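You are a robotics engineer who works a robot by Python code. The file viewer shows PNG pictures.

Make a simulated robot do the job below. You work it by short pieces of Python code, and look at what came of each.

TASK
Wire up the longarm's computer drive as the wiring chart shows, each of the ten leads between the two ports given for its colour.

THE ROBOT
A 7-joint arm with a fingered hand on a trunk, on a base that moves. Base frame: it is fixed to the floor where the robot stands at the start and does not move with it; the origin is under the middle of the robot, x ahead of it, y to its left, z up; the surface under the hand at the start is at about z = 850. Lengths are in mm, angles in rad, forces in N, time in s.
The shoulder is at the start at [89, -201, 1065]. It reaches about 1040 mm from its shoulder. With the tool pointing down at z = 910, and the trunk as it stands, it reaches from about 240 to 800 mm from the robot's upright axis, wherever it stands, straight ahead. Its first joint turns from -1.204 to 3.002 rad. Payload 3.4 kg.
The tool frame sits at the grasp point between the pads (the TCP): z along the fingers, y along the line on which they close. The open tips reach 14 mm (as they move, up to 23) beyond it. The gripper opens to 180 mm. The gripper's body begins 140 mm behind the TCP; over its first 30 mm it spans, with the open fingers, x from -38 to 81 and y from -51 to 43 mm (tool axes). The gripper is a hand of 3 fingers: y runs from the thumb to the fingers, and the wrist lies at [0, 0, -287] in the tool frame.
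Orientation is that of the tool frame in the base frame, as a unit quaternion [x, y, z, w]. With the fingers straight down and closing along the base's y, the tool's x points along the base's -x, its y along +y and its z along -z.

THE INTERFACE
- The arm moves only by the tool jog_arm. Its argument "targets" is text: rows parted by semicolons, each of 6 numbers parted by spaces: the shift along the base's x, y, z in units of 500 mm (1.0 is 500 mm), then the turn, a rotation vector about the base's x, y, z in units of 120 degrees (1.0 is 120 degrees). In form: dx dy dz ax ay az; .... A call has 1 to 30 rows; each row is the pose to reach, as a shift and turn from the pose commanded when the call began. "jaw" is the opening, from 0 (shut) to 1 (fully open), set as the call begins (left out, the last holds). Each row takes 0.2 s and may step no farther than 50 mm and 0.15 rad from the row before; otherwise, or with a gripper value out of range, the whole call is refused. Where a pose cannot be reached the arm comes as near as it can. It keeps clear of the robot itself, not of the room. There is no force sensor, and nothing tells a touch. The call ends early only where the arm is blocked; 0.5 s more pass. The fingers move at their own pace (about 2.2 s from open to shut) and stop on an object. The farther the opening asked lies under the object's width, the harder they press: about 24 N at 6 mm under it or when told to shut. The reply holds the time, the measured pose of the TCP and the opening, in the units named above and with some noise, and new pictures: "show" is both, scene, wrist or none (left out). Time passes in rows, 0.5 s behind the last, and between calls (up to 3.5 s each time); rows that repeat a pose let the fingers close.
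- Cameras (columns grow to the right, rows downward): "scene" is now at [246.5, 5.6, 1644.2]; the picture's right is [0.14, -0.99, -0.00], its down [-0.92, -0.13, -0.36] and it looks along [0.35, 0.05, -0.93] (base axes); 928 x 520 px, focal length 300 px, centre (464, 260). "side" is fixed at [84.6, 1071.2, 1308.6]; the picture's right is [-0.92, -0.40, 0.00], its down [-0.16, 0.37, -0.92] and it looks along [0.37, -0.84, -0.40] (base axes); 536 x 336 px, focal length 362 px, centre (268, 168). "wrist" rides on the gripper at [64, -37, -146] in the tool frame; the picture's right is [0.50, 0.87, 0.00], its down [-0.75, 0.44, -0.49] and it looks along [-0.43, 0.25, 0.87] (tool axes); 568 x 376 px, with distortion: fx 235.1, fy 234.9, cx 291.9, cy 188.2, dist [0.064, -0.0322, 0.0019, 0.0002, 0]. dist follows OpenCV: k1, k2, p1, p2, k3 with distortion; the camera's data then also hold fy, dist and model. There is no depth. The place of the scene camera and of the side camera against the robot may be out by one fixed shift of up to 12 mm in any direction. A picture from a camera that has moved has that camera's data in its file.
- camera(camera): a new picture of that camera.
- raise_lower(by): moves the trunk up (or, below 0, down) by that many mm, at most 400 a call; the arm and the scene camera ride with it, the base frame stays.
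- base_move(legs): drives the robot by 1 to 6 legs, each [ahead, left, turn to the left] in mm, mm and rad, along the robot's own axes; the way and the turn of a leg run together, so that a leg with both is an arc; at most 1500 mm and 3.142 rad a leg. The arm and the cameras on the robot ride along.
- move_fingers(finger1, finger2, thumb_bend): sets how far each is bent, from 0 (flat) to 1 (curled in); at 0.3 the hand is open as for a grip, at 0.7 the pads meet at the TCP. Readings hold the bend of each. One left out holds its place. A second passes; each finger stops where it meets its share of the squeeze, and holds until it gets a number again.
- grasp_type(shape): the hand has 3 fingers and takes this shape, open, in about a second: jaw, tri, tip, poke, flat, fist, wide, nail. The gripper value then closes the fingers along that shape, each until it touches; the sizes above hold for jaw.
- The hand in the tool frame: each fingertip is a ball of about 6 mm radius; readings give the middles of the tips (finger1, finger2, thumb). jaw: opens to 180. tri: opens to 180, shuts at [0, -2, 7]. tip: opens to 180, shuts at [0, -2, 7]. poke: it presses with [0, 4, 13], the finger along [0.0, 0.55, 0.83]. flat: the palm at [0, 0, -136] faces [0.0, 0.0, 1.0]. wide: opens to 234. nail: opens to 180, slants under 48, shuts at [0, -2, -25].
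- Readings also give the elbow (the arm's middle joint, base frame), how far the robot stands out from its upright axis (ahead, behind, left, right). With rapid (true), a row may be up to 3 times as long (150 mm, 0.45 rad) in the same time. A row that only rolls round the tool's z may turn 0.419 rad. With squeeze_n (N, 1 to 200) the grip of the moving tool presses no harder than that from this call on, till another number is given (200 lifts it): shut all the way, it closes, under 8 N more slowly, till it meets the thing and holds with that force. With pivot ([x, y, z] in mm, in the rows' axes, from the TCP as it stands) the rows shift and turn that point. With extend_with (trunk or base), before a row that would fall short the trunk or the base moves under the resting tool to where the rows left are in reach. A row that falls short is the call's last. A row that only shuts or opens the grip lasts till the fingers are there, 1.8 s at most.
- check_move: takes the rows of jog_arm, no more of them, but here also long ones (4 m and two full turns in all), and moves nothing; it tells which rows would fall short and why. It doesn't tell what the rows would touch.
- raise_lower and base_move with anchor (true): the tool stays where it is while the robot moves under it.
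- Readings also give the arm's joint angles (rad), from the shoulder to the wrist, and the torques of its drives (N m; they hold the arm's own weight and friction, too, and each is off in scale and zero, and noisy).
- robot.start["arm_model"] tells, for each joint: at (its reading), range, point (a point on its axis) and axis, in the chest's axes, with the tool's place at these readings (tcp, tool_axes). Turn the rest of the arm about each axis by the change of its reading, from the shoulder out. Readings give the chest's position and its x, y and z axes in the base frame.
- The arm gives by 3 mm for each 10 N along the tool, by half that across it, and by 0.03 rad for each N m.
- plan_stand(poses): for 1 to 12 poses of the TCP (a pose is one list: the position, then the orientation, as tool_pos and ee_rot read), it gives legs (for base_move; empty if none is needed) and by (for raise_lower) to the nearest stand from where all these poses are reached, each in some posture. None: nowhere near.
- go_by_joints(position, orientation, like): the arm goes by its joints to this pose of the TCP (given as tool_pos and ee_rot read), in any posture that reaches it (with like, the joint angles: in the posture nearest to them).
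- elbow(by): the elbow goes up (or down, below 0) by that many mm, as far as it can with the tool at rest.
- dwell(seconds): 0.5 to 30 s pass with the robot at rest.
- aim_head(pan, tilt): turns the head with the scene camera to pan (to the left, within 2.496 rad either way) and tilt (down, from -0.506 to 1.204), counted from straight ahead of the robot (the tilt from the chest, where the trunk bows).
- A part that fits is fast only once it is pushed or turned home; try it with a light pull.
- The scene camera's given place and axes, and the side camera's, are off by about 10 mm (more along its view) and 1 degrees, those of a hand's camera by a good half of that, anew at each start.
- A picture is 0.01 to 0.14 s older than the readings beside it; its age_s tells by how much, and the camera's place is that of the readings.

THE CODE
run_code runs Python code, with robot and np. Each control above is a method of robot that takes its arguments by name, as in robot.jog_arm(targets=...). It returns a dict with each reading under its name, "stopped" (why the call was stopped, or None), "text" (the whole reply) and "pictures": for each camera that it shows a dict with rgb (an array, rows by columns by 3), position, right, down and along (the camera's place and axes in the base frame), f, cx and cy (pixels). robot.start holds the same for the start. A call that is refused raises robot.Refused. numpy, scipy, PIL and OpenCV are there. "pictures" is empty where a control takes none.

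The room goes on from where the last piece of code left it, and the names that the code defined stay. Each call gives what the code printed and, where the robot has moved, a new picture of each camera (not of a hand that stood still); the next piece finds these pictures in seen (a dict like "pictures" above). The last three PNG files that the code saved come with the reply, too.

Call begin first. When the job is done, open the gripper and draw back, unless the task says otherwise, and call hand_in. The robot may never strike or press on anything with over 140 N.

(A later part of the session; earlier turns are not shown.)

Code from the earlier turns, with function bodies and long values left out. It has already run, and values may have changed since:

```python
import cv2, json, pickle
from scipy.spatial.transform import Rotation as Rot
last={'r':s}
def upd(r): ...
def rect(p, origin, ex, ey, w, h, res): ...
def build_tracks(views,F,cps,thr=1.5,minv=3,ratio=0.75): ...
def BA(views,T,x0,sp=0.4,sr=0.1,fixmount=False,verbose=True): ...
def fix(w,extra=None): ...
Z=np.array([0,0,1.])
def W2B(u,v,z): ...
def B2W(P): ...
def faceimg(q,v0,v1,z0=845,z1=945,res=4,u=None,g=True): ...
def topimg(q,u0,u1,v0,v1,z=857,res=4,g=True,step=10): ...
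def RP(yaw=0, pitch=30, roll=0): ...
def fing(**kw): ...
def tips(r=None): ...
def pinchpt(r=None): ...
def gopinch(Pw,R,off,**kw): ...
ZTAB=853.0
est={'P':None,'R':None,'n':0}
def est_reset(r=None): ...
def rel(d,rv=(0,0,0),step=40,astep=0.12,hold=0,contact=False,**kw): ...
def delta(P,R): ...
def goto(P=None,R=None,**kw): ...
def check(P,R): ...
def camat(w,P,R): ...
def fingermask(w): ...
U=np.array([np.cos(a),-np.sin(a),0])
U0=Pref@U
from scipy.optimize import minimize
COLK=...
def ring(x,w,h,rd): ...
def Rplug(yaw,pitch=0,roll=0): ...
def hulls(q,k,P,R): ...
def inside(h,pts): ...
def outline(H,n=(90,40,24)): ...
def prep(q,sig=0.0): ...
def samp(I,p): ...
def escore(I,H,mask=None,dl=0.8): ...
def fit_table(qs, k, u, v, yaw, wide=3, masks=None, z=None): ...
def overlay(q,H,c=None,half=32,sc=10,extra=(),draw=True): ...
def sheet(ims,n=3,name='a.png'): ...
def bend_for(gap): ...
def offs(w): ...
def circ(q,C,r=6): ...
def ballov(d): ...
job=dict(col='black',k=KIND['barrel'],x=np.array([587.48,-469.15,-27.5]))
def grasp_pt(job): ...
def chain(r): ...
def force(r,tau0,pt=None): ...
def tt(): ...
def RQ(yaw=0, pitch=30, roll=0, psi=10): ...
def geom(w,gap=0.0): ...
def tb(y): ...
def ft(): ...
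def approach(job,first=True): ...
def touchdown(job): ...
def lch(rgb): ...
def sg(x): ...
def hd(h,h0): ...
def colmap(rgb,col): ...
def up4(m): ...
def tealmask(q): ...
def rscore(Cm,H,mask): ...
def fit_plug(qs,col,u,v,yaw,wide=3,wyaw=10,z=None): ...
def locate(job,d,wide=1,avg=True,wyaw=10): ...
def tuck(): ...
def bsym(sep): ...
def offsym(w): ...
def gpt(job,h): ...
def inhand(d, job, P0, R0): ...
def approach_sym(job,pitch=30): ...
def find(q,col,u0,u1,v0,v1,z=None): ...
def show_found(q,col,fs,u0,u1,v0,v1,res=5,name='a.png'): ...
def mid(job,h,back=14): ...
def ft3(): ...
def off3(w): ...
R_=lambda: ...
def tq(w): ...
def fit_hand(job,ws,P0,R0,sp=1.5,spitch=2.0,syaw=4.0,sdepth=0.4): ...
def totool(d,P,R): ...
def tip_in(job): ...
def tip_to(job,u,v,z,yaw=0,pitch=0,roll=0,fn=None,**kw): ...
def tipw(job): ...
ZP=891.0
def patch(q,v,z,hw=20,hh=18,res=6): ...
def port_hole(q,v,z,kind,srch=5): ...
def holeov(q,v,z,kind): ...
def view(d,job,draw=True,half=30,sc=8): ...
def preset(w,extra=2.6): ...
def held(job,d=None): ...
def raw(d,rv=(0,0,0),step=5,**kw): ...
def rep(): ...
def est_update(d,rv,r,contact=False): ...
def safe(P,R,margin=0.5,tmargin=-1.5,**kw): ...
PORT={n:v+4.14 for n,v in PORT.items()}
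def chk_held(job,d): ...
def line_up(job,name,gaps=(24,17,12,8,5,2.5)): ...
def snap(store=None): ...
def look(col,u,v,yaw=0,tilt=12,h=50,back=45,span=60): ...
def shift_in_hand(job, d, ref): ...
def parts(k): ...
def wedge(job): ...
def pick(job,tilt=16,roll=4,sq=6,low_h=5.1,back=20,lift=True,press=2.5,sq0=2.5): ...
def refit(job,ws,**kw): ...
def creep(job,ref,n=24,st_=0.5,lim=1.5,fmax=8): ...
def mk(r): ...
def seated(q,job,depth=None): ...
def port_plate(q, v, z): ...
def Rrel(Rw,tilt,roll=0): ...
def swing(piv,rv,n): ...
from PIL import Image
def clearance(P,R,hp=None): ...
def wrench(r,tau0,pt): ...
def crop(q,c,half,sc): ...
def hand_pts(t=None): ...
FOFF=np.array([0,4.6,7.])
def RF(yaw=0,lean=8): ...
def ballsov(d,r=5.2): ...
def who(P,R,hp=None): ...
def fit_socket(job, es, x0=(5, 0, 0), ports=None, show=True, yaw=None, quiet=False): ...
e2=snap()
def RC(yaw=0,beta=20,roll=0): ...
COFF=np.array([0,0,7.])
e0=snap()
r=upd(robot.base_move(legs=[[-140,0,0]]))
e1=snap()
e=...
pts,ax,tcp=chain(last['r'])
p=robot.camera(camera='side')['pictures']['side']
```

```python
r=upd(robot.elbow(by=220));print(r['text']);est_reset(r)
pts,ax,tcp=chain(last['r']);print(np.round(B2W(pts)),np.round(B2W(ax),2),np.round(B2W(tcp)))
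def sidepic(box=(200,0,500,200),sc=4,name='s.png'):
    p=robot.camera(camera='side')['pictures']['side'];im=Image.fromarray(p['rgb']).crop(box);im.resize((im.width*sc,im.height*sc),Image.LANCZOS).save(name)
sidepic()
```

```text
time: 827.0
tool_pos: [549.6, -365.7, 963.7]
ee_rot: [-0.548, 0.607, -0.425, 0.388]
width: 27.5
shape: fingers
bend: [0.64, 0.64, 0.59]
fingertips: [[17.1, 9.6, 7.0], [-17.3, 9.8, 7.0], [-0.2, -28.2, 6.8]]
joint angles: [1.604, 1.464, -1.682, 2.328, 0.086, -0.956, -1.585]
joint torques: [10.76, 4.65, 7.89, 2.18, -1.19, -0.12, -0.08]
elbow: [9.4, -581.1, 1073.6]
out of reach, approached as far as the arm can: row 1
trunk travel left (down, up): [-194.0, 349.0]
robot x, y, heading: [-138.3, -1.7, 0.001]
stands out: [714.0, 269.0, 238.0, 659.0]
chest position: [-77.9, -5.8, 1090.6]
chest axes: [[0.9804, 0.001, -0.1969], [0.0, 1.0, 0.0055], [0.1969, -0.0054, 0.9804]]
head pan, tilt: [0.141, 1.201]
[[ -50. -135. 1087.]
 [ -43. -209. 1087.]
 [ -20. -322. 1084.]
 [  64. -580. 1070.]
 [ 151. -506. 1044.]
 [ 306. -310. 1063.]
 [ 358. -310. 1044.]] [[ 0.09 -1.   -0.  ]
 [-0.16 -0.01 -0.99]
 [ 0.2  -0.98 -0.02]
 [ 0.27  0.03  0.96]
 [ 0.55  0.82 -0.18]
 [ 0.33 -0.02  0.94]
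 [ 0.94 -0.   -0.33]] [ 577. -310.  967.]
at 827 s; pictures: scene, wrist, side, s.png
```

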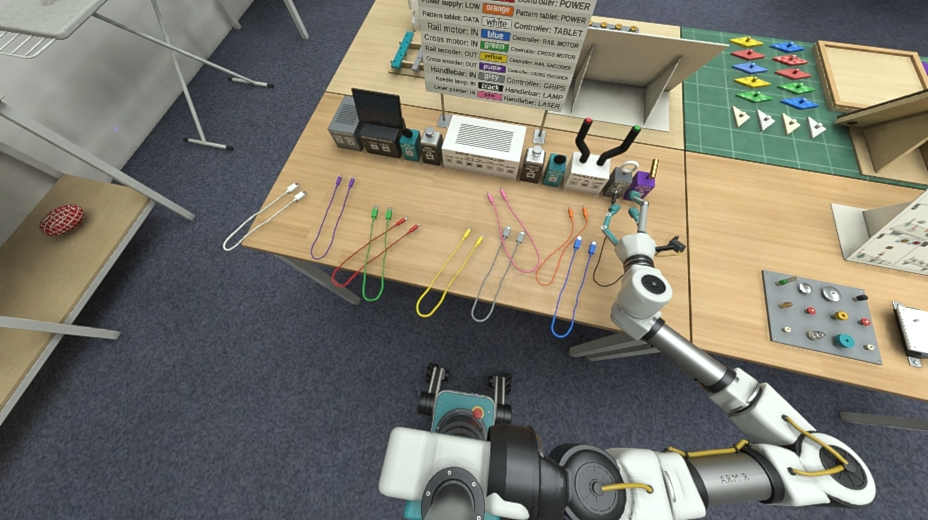

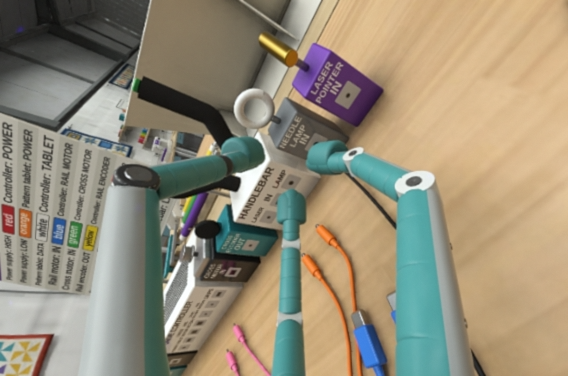

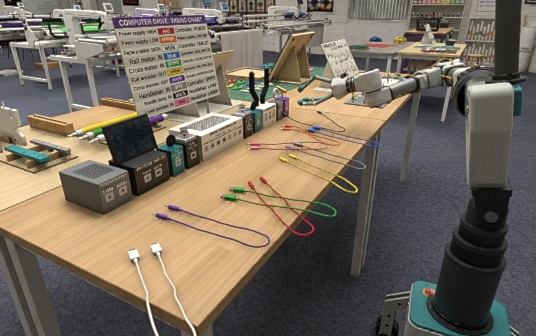

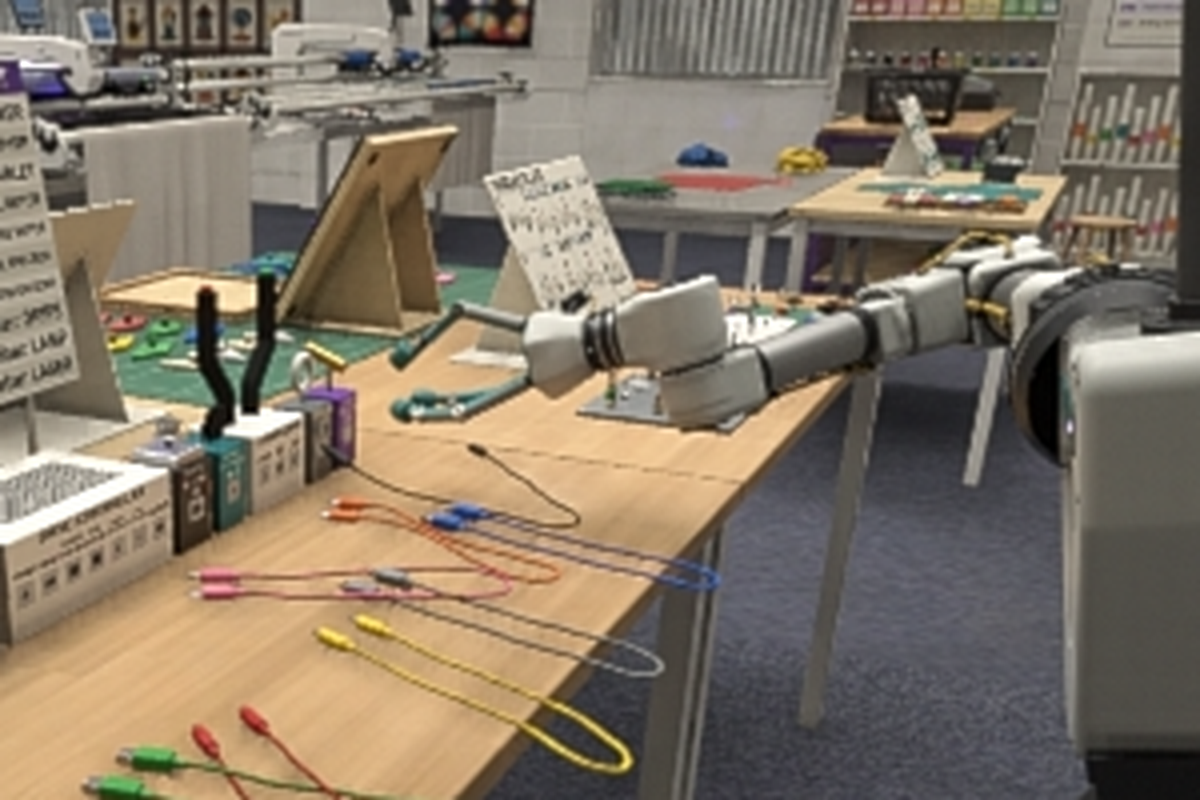

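```python
_clear0=clearance
def clearance(P,R,hp=None):
    c,ct=_clear0(P,R,hp)
    if hp is None or len(hp)>5:
        w=P+R.apply([0,0,-287.]);zz=R.apply([0,0,1.])[2]
        ct=min(ct,w[2]-98*np.sqrt(max(1-zz*zz,0))-52*abs(zz)-ZTAB-15)   # wrist housing, with 15 mm for leads
    return c,ct
def fb(x): return 0.70-(x-6.2)/185.   # bend of finger 1/2 for its tip's |x|
VOFF=np.array([0,3.2,7.])   # middle of the two lower balls when they touch
fing(finger1=0.66,finger2=0.66,thumb_bend=0.52);print(ft3())
gopinch(W2B(U0-60,-312,905),RC(0,26),VOFF);e1=snap();print(who(est['P'],est['R']),clearance(est['P'],est['R']))
gopinch(W2B(U0-44,-312,882),RC(0,26),VOFF,step=10);e2=snap();print(clearance(est['P'],est['R']))
job['port']=(-311,891)
x,PR=fit_socket(job,[e1,e2],x0=(0,27,0),yaw=-1);sidepic()
```

```text
[[13.2, 8.0, 6.6], [-12.4, 7.7, 6.9], [0.2, -46.6, 7.5]]
(44, 34.2, array([ -38., -313.,  949.]), 42.2) (34.16046486435328, 42.2480217119047)
(16.667454623753496, 19.3296911747359)
ports [[-310.3, 888.9], [-310.9, 888.9]] depth -0.6 of 9.0, pitch 24.4, yaw -1.0, score 3.84
at 831 s; pictures: scene, wrist, side, a.png, s.png
```

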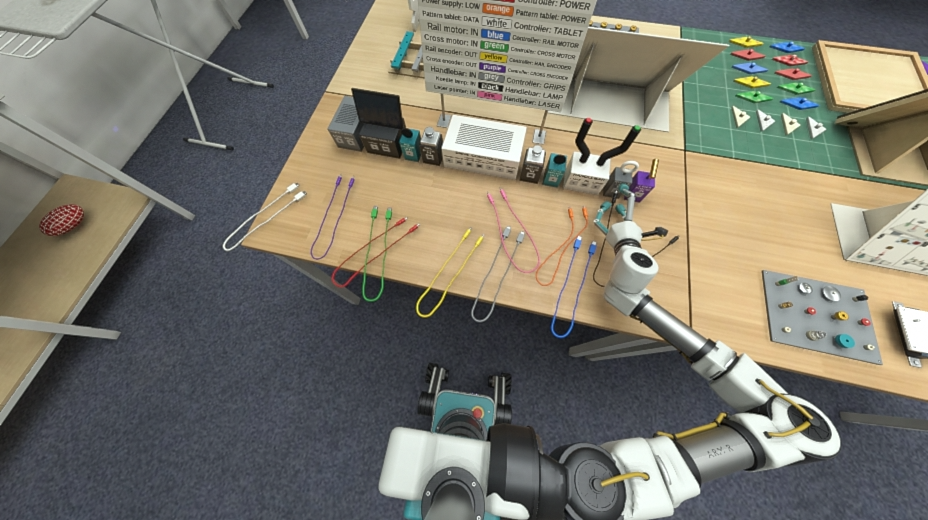

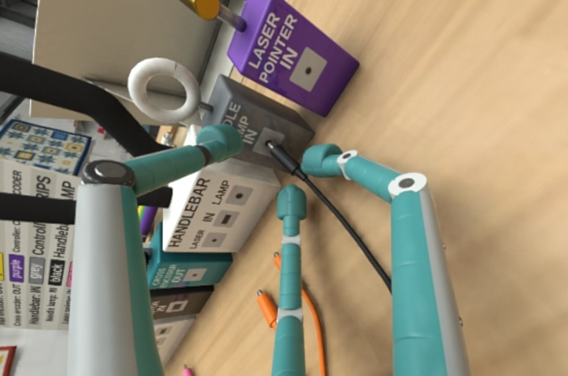

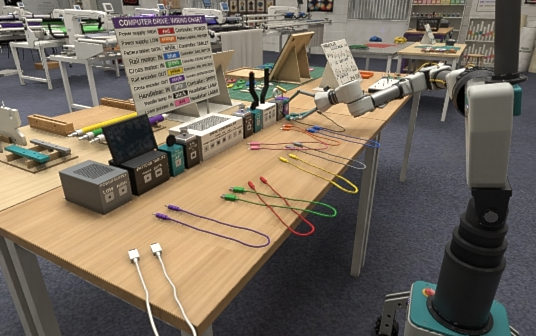

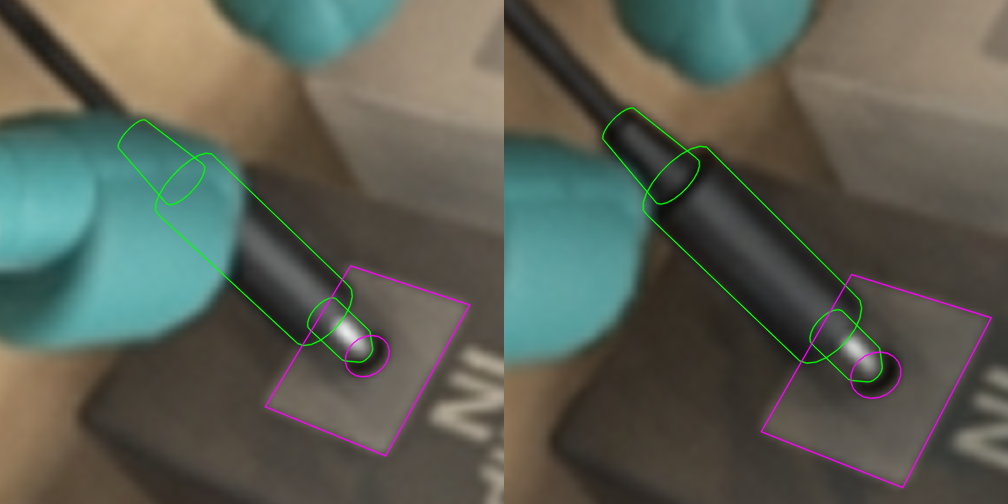

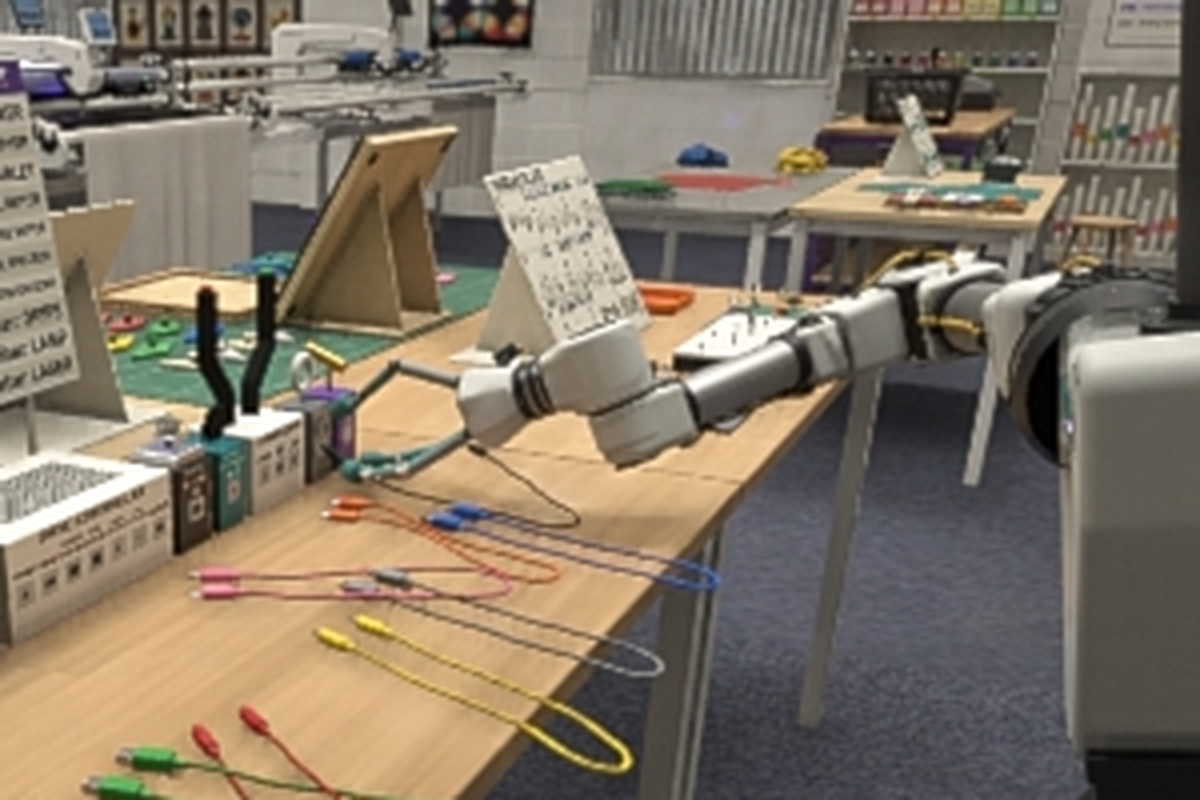

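```python
job['port']=(-310.6,888.9);pv,pz=job['port']
def vpt(pit,rad,h=6.5,yaw=0): return W2B(U0,pv,pz)+Rplug(yaw,pit).apply([-rad,0,-h])
P0=vpt(25,44,7.5,-1);P0[2]=max(P0[2],863.3);print(B2W(P0))
gopinch(P0,RC(0,26),VOFF,step=6);seq=[snap()];print(clearance(est['P'],est['R']))
fing(finger1=0.70,finger2=0.70);seq.append(snap());print(ft3())
prs=[]
for pit,be in ((16,24),(8,22),(0,20)):
    gopinch(vpt(pit,43),RC(0,be),VOFF,step=4,contact=True);e=snap();seq.append(e);print(clearance(est['P'],est['R']),ft3())
    x,PR=fit_socket(job,[e],x0=(0,pit,0),yaw=0,show=False);prs.append(PR)
    if abs(x[1]-pit)>10: break
sheet([overlay(e['q'],[],c=(284,170),half=36,sc=5,extra=ballsov(e)) for e in seq],3)
```

```text
[ 652.11 -309.96  863.51]
(9.219997993306446, 1.0417843391863926)
[[6.2, 3.3, 6.9], [-6.2, 2.8, 7.5], [0.2, -46.6, 7.5]]
(13.530352558541107, 12.260125606816473) [[6.2, 3.3, 6.9], [-6.2, 2.8, 7.5], [0.2, -46.6, 7.5]]
ports [[-310.5, 889.0]] depth -1.3 of 9.0, pitch 14.1, yaw -0.0, score 3.87
(17.25790152025122, np.float64(11.236580405616337)) [[6.2, 3.3, 6.9], [-6.2, 2.8, 7.5], [0.2, -46.6, 7.5]]
ports [[-310.4, 889.5]] depth -5.5 of 9.0, pitch 9.6, yaw 0.0, score 3.39
(20.19755055198875, np.float64(8.08601423430764)) [[6.2, 3.3, 6.9], [-6.2, 2.8, 7.5], [0.2, -46.6, 7.5]]
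ports [[-310.8, 889.3]] depth -3.6 of 9.0, pitch -3.7, yaw -0.1, score 3.42
at 837 s; pictures: scene, wrist, side, a.png
```

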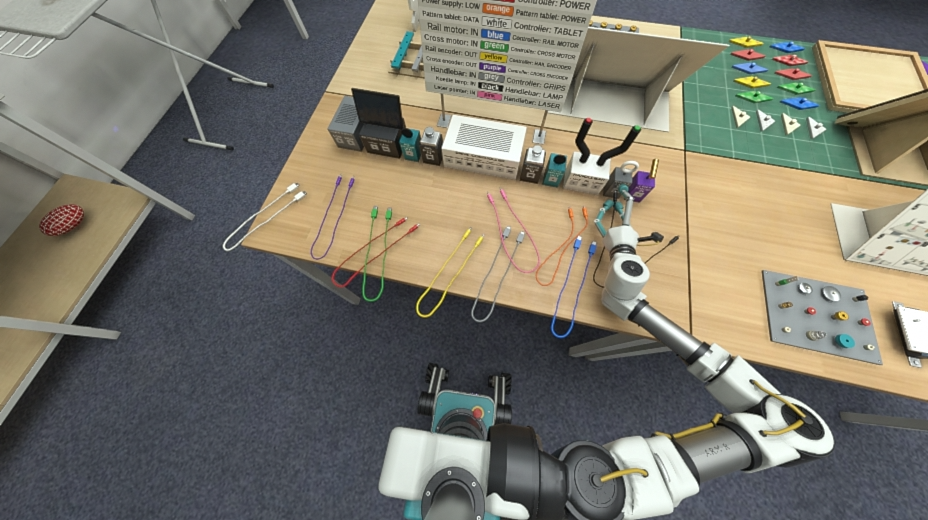

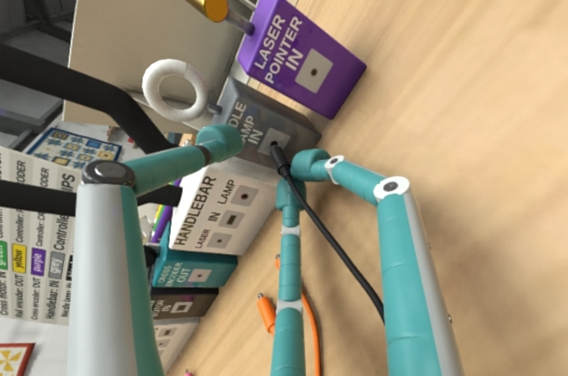

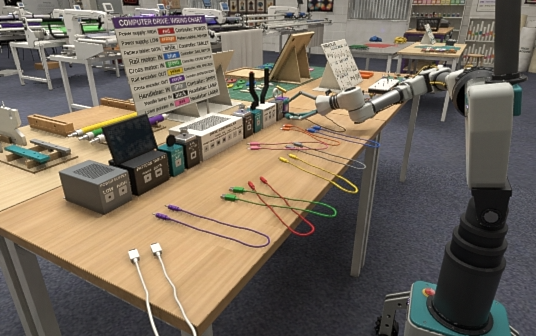

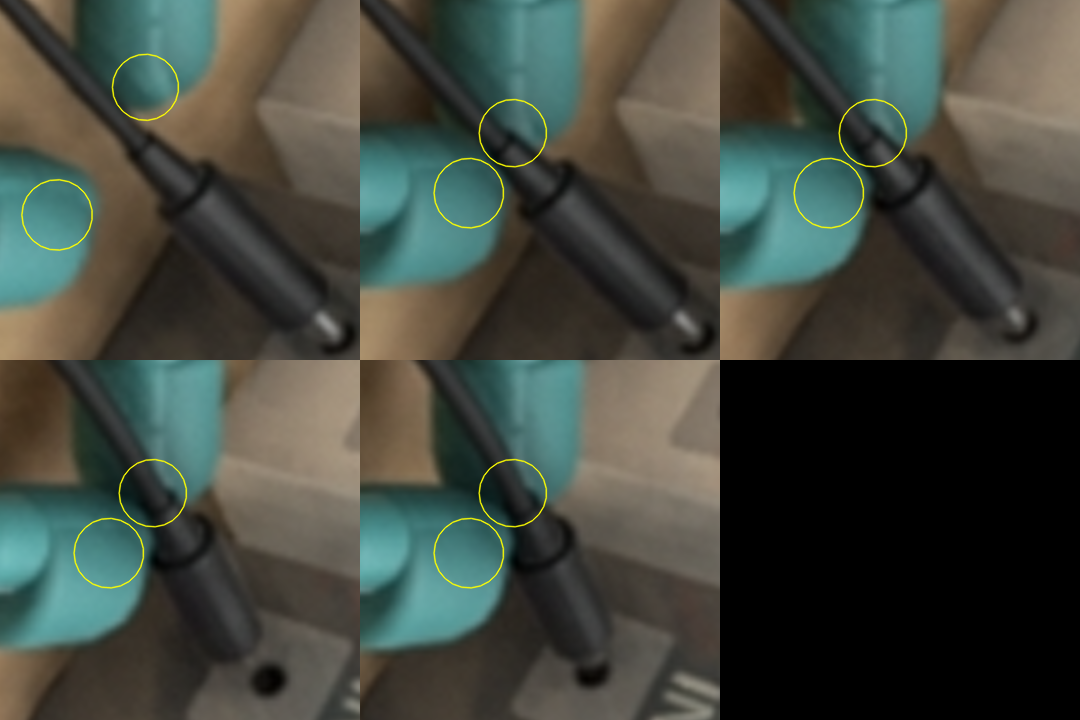

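```python
def fit_cradle(job,e,x0=(6,0,0,6),show=True,pt=None):
    # s: the V's place behind the shoulder, pitch, yaw (work frame), h: axis over the balls
    k=job['k'];q=e['q'];m=tealmask(q);C=up4(colmap(q['rgb'],job['col']));I=prep(q)
    t=np.array(e['r']['fingertips']);Vp=e['P']+e['R'].apply([0,(t[0,1]+t[1,1])/2,7.2])
    def PR(x):
        R=Rplug(x[2]*2,x[1]*2);return Vp+R.apply([x[0]+k['L'],x[4],x[3]]),R
    def f(x):
        H=hulls(q,k,*PR(x));return -(escore(I,H,m,0.7)+1.5*rscore(C,H,m))+0.05*((x[3]-x0[3])/0.8)**2+0.05*(x[4]/0.6)**2
    best=None
    for dd in(-2,0,2):
        for dp in(-3,3):
            x=np.array([x0[0]+dd,x0[1]/2+dp,x0[2]/2,x0[3],0.])
            r_=minimize(f,x,method='Nelder-Mead',options=dict(initial_simplex=x+np.vstack([np.zeros(5),np.eye(5)*1.]),xatol=.03,fatol=1e-4))
            if best is None or r_.fun<best.fun: best=r_
    x=best.x;P,R=PR(x);tip=B2W(P+R.apply([k['Lt'],0,0]))
    print('s %.1f pitch %.1f yaw %.1f h %.1f lat %.1f score %.2f'%(x[0],2*x[1],2*x[2],x[3],x[4],-best.fun),'tip',tip-[U0,0,0])
    if show: sheet([overlay(q,hulls(q,k,P,R),half=36,sc=9,extra=ballsov(e)+holeov(q,*job['port'],COLK[job['col']]))],1)
    return np.array([x[0],2*x[1],2*x[2],x[3]]),(P,R),tip
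for e in seq[2:]: x,PR,tip=fit_cradle(job,e)
print(port_hole(seq[3]['q'],pv,pz,'barrel'))
```

```text
s 4.7 pitch -19.5 yaw 16.9 h 6.2 lat 0.5 score 3.57 tip [   0.1  -298.05  862.78]
s 0.9 pitch 19.0 yaw -6.7 h 5.9 lat 0.0 score 3.45 tip [  -7.75 -314.52  894.54]
s 1.3 pitch 5.7 yaw -2.8 h 6.9 lat 0.6 score 3.44 tip [  -5.35 -311.86  893.13]
(np.float64(-310.0856043159962), np.float64(889.0544838535288), 0.952796220779419)
at 837 s; pictures: a.png
```

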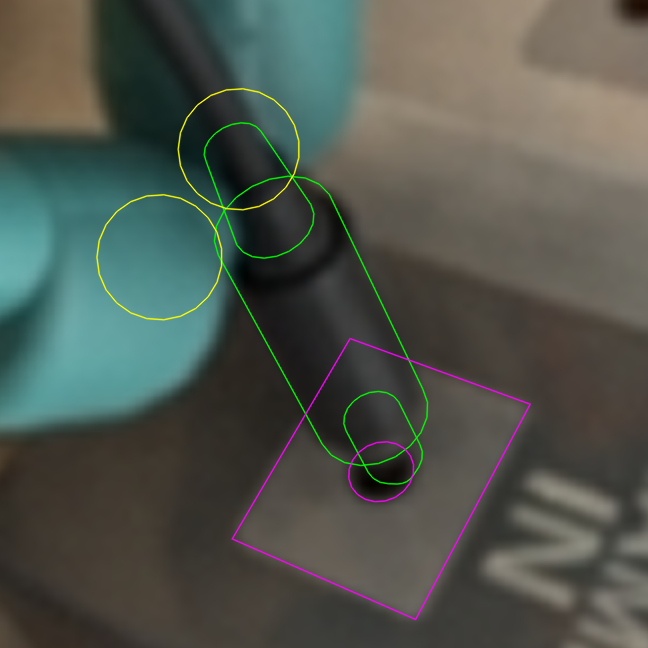

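```python
def sideimg(e,v,u0=None,u1=None,z0=860,z1=915,res=12,gam=0.6):
    # picture rectified onto the upright plane at v, as seen from the right: u to the right, z up
    u0=U0-65 if u0 is None else u0;u1=U0+5 if u1 is None else u1
    im=rect(e['q'],W2B(u0,v,z1),U,-Z,u1-u0,z1-z0,res);im=(255*(im/255.)**gam).astype(np.uint8)
    im=np.ascontiguousarray(im)
    for a in np.arange(np.ceil((u0-U0)/10)*10,u1-U0,10):
        X=int((a+U0-u0)*res);cv2.line(im,(X,0),(X,im.shape[0]),(0,255,255),1);cv2.putText(im,'%d'%a,(X+2,12),0,.45,(0,0,255))
    for b in np.arange(np.ceil(z0/10)*10,z1,10):
        Y=int((z1-b)*res);cv2.line(im,(0,Y),(im.shape[1],Y),(0,255,255),1);cv2.putText(im,'%d'%b,(2,Y-2),0,.45,(0,0,255))
    for t in np.array(e['r']['fingertips']):
        w=B2W(e['P']+e['R'].apply(t));cv2.circle(im,(int((w[0]-u0)*res),int((z1-w[2])*res)),int(5.2*res),(255,255,0),1)
    return im
sheet([sideimg(e,pv,res=9) for e in seq[1:]],2)
```

```text
at 837 s; pictures: a.png
```

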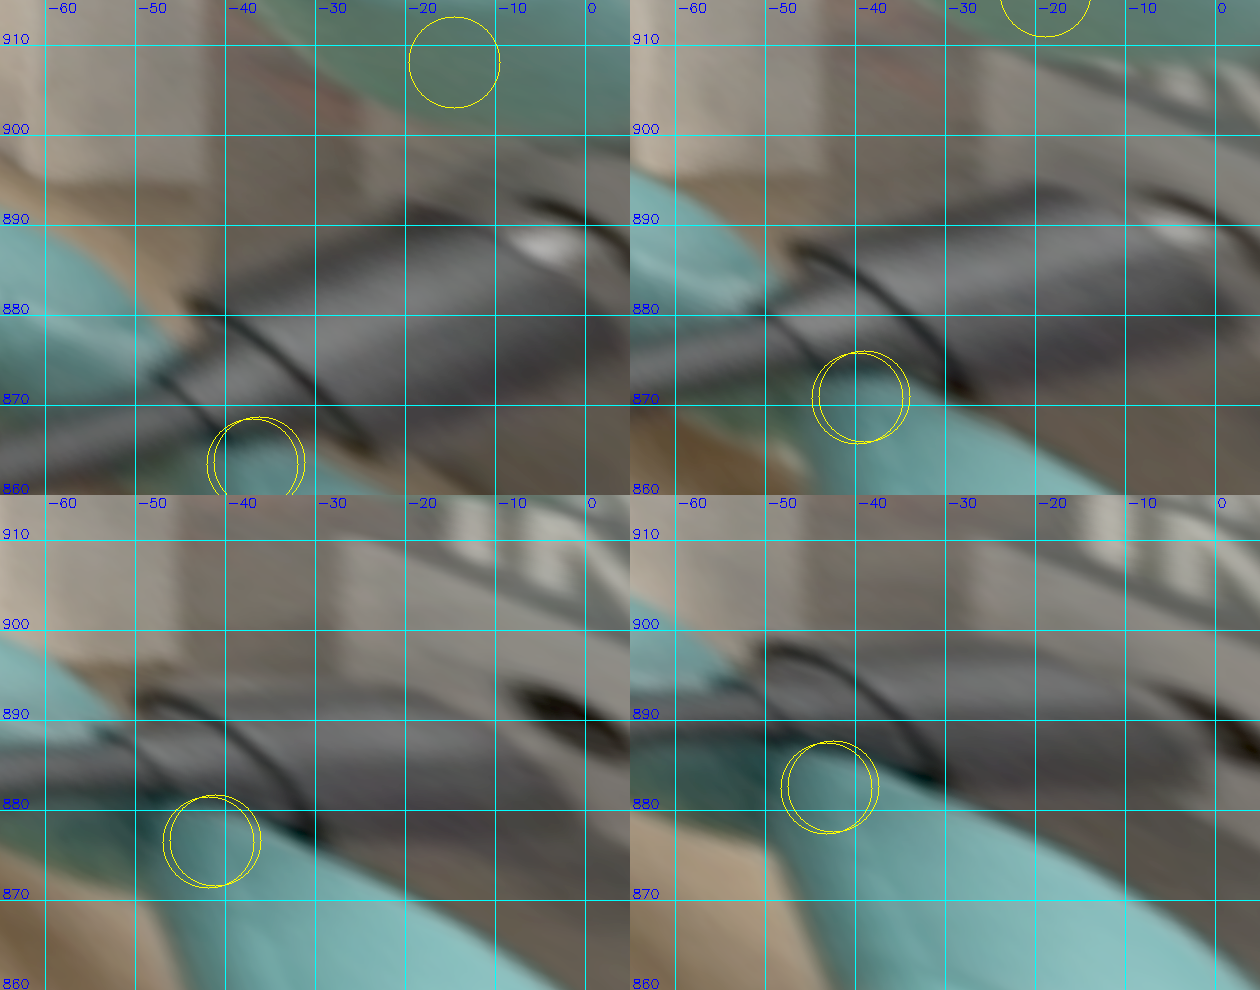

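```python
seq=[]
rel(U*2.5,contact=True);seq.append(snap());tau0=np.array(last['r']['joint torques'])
rel(U*2.5-Z*0.5,contact=True);seq.append(snap());print(force(last['r'],tau0))
fing(thumb_bend=0.63);seq.append(snap());print(ft3())
fing(thumb_bend=0.65);seq.append(snap());print(ft3(),force(last['r'],tau0))
sheet([overlay(e['q'],[],c=(282,165),half=36,sc=5) for e in seq],4,'b.png')
sheet([sideimg(e,pv,res=9) for e in seq],2)
```

```text
[0.96 0.1  0.09]
[[6.0, 4.1, 7.2], [-5.8, 4.2, 8.3], [0.4, -22.2, 8.1]]
[[6.1, 2.6, 8.1], [-6.3, 3.0, 6.3], [0.2, -16.4, 6.8]] [ 1.04 -0.1   0.14]
at 842 s; pictures: scene, wrist, side, b.png, a.png
```

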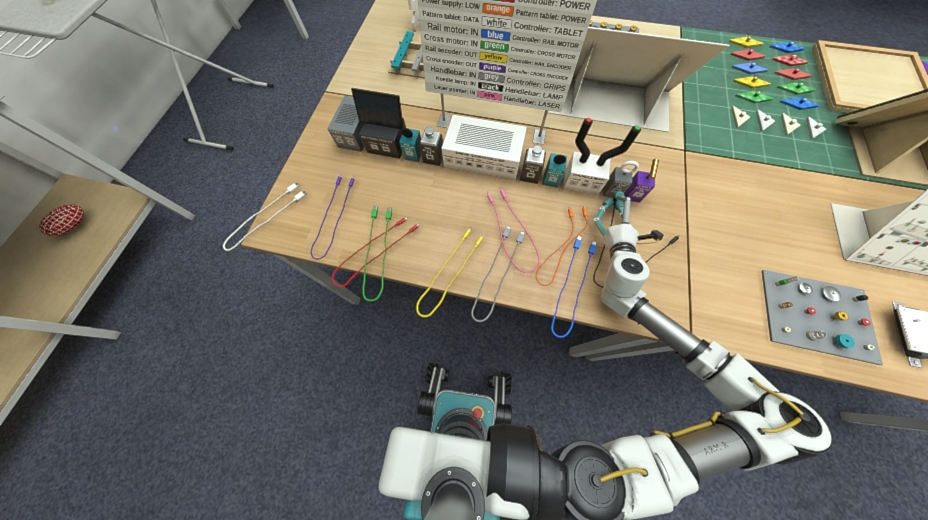

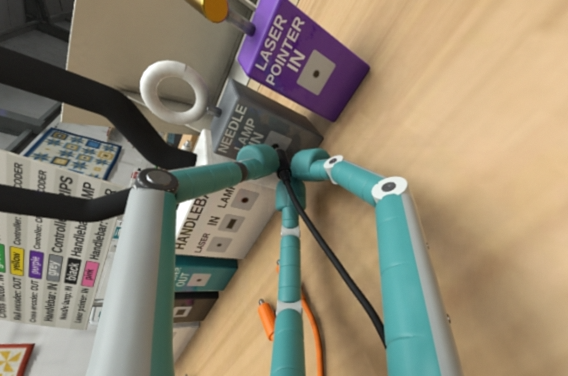

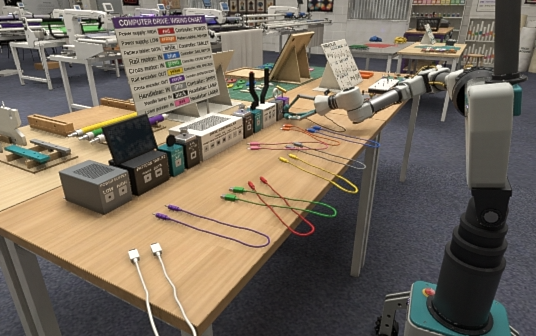

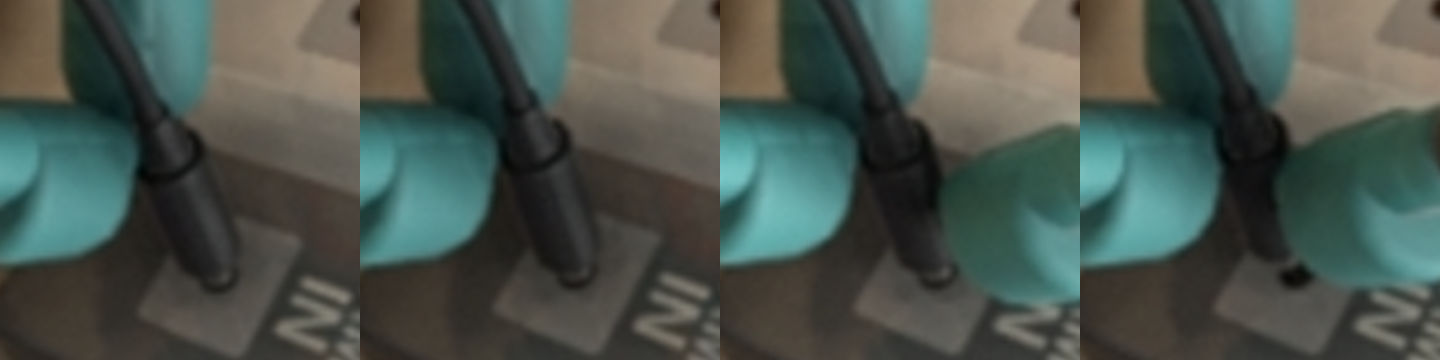

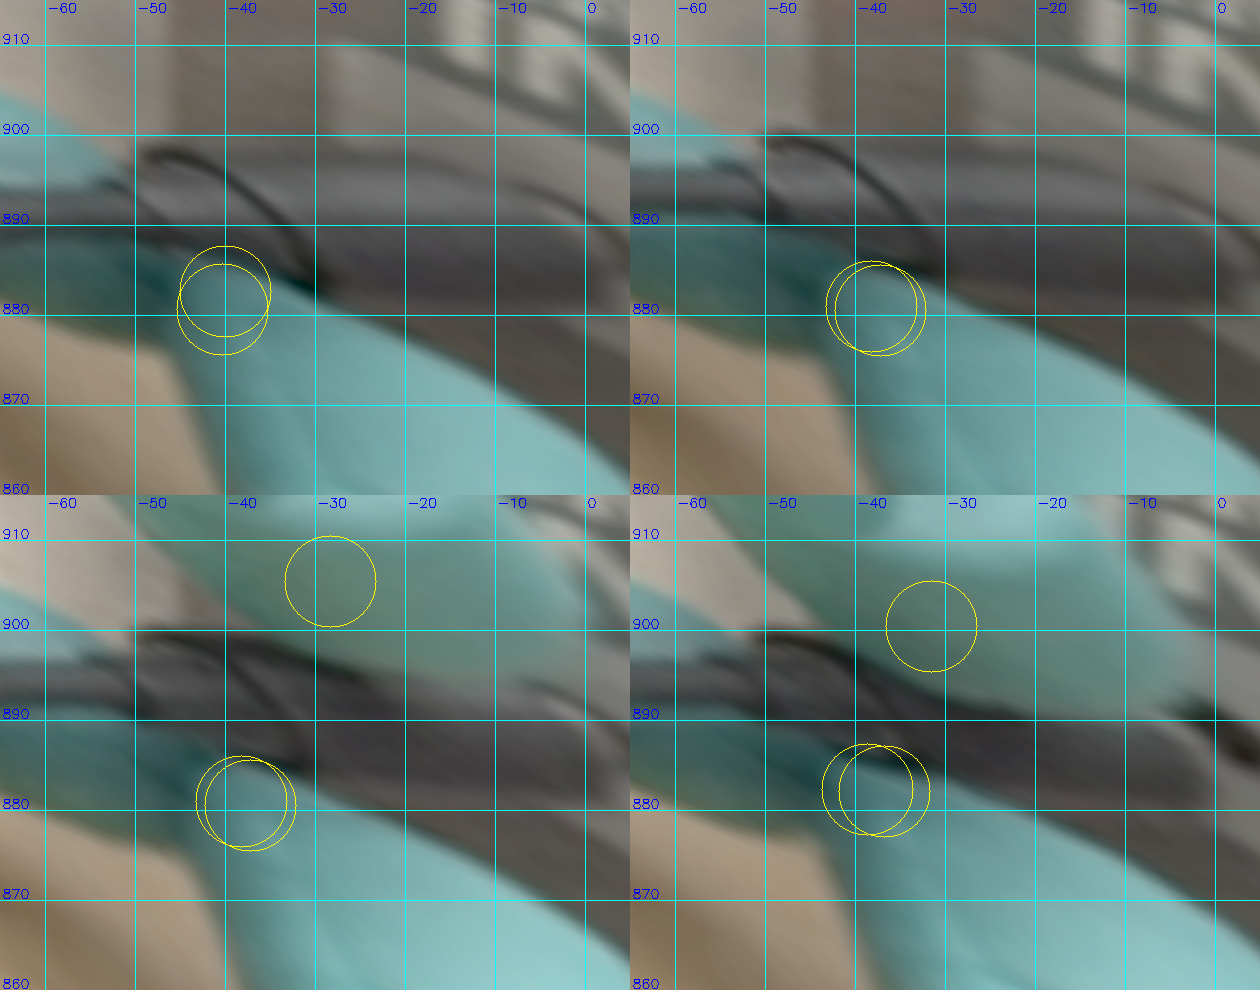

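```python
seq=[]
fing(thumb_bend=0.62);seq.append(snap())
rel(-U*3,contact=True);seq.append(snap())
rel(-U*3,contact=True);seq.append(snap())
rel(-U*2,contact=True);seq.append(snap())
sheet([overlay(e['q'],[],c=(282,165),half=36,sc=5) for e in seq],4,'b.png')
sheet([sideimg(e,pv,res=9) for e in seq],2)
```

```text
at 846 s; pictures: scene, wrist, side, b.png, a.png
```

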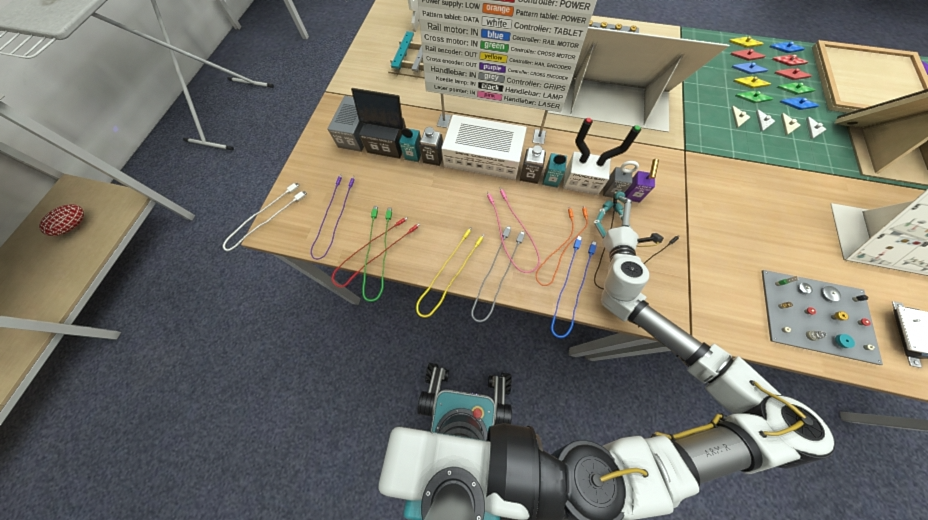

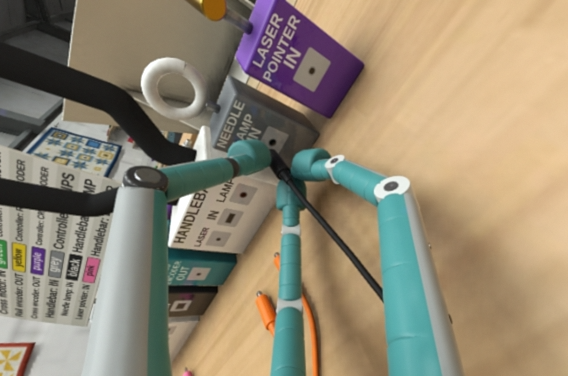

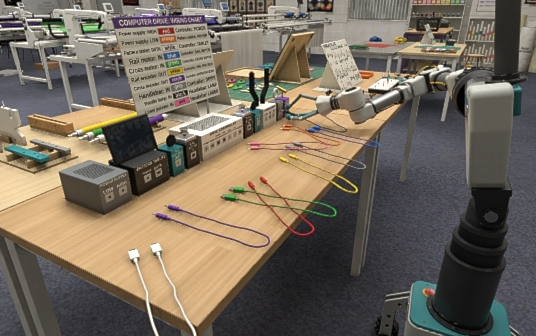

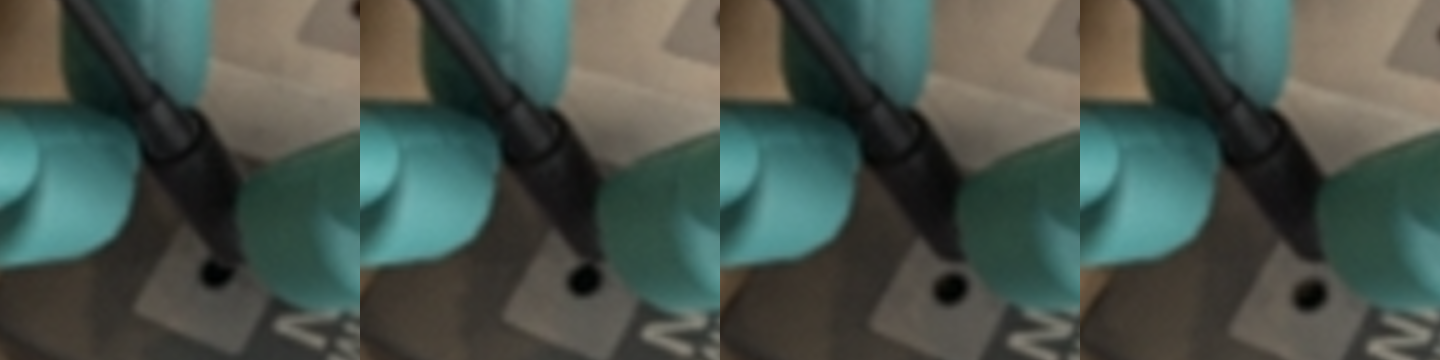

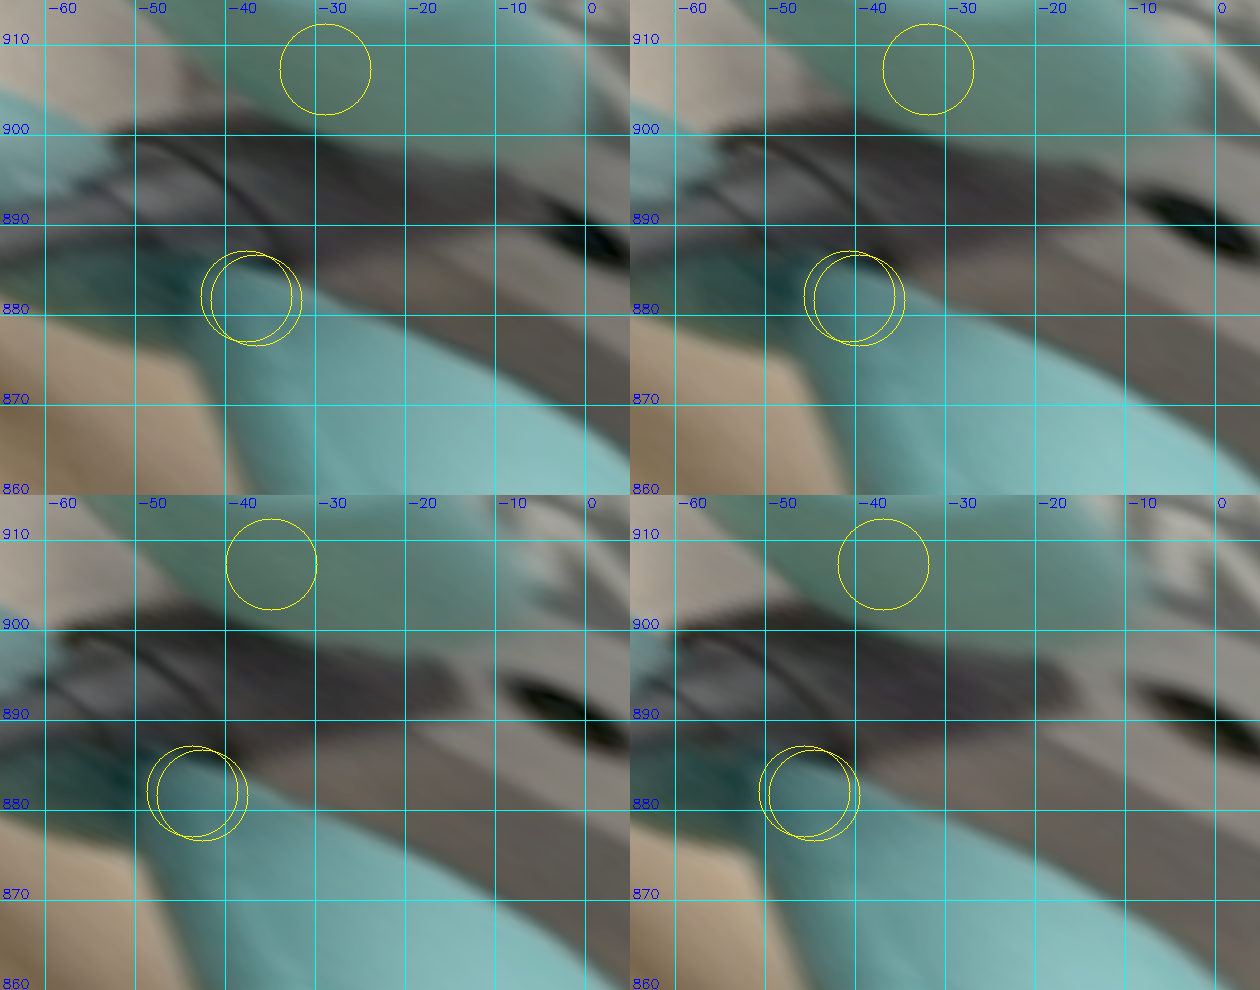

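```python
seq=[]
fing(thumb_bend=0.632);seq.append(snap());print(ft3())
fing(thumb_bend=0.640);seq.append(snap());print(ft3())
def zoom(es,c,half=26,sc=12,gam=0.6,H=(),extra=(),grid_=True):
    # mean of pictures from one place, upright as the camera has it, with pixel numbers
    es=es if isinstance(es,list) else [es];a=np.mean([e['q']['rgb'] for e in es],0).astype(np.float32)
    M=np.array([[sc,0,-sc*(c[0]-half)],[0,sc,-sc*(c[1]-half)]],float)
    im=np.ascontiguousarray((255*(np.clip(cv2.warpAffine(a,M,(2*half*sc,2*half*sc),flags=cv2.INTER_CUBIC),0,255)/255)**gam).astype(np.uint8))
    for h,col in [(h,(0,255,0)) for h in H]+list(extra):
        cv2.polylines(im,[np.round((h@M[:,:2].T+M[:,2])*16).astype(np.int32)],True,col,1,cv2.LINE_AA,4)
    if grid_:
        for x in range(int(np.ceil((c[0]-half)/10)*10),c[0]+half,10):
            X=(x-c[0]+half)*sc;cv2.line(im,(X,0),(X,10),(255,0,0));cv2.putText(im,str(x),(X+2,20),0,.45,(255,0,0))
        for y in range(int(np.ceil((c[1]-half)/10)*10),c[1]+half,10):
            Y=(y-c[1]+half)*sc;cv2.line(im,(0,Y),(10,Y),(255,0,0));cv2.putText(im,str(y),(12,Y+4),0,.45,(255,0,0))
    return im
more=[snap() for i in range(2)]
sheet([zoom(seq[0],(281,162)),zoom([seq[1]]+more,(281,162))],2)
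sheet([sideimg(e,pv,res=9) for e in seq],2,'b.png')
```

```text
[[5.6, 2.9, 7.3], [-5.8, 3.0, 8.5], [-0.3, -21.8, 7.2]]
[[5.6, 2.9, 7.3], [-6.3, 3.1, 7.4], [0.0, -20.0, 6.8]]
at 850 s; pictures: scene, wrist, side, a.png, b.png
```

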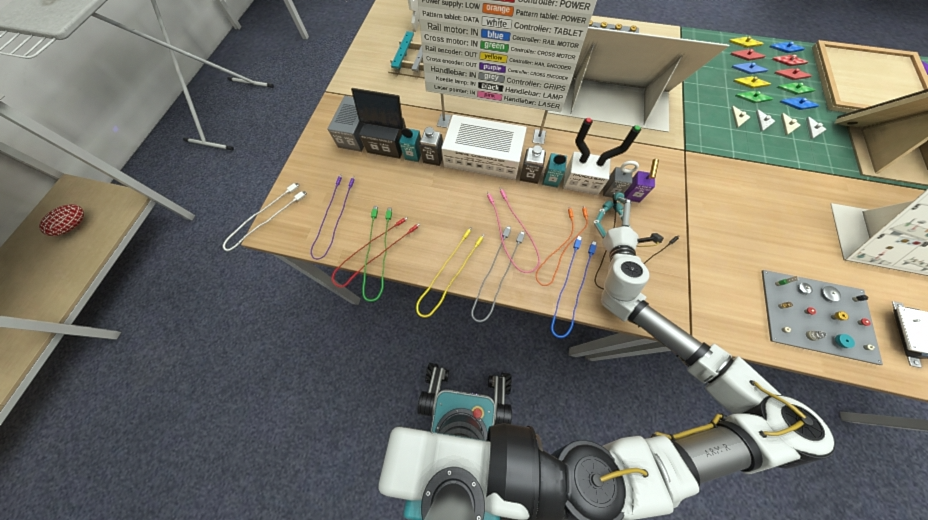

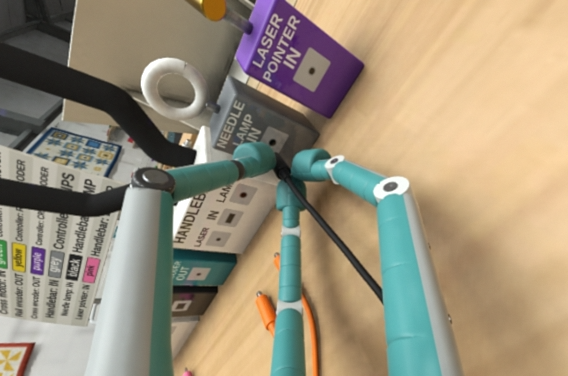

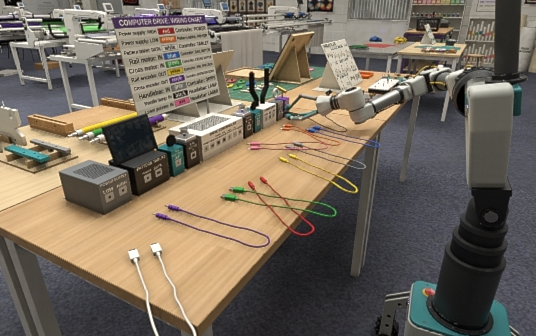

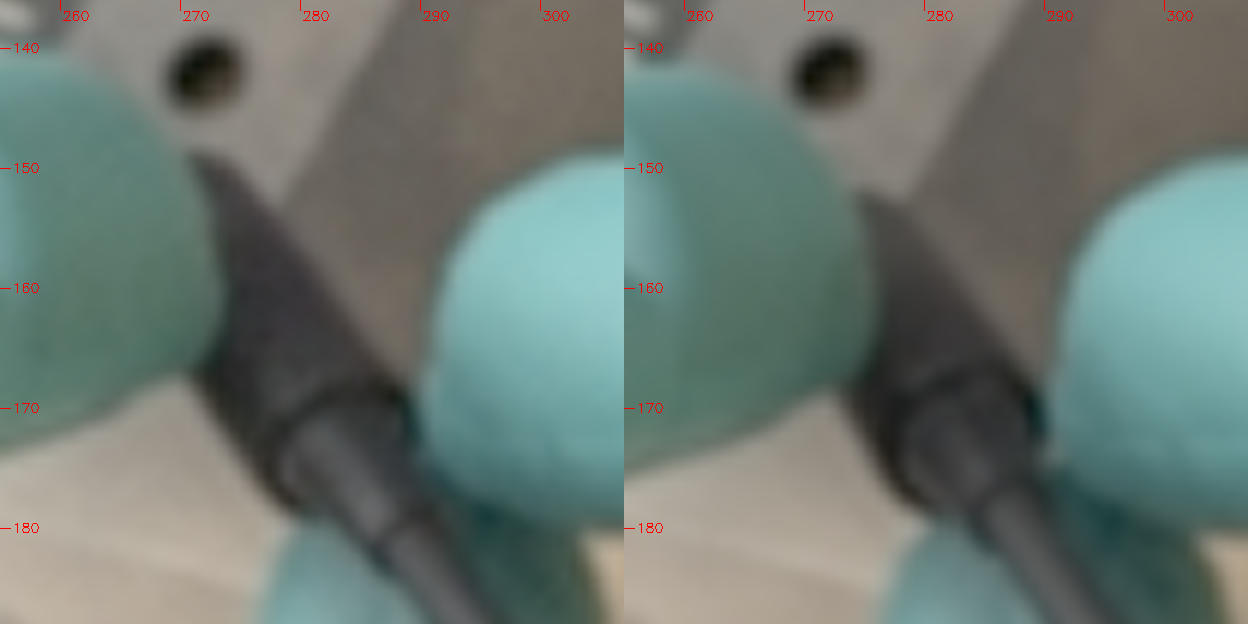

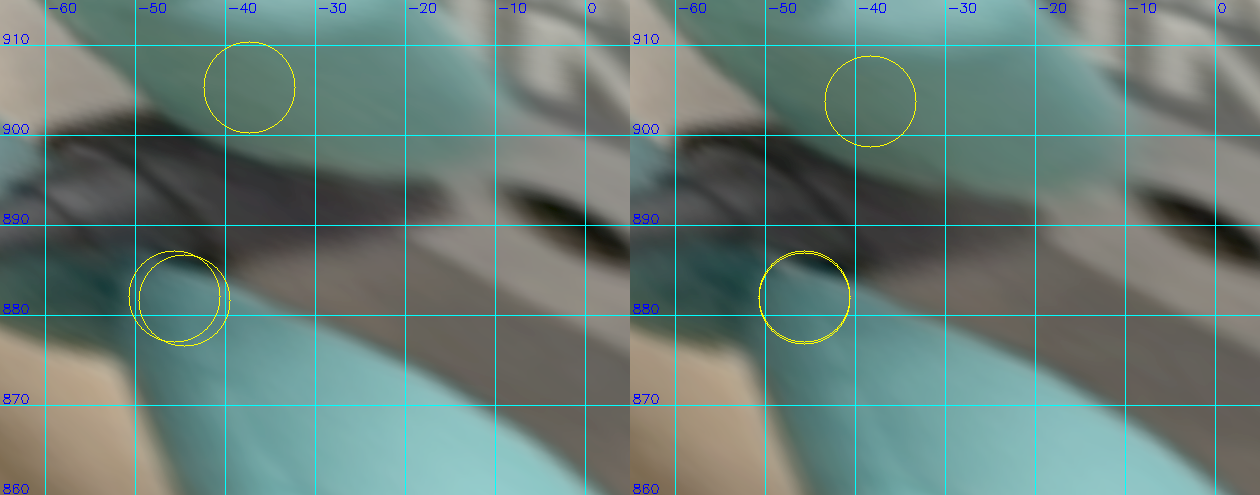

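```python
fing(thumb_bend=0.63)
gopinch(W2B(U0-75,-318,880),RC(0,26),VOFF,step=10)
gopinch(W2B(U0-85,-322,863.5),RC(0,29),VOFF,step=5)
fing(finger1=0.66,finger2=0.66,thumb_bend=0.6);e=snap()
rel(Z*30,step=10);rel(Z*50-U*10)
gopinch(W2B(590,-300,950),RC(0,60),COFF)
gopinch(W2B(560,-270,930),RQ(0,15,0,0),COFF)
fs=look('blue',500,-245,-8)
print(last['r']['joint angles'])
```

```text
blue [ 493.64 -267.93   -9.92] 0.65
[1.941, 1.115, -1.471, 2.199, 1.571, -1.674, 0.264]
at 863 s; pictures: scene, wrist, side, a.png
```

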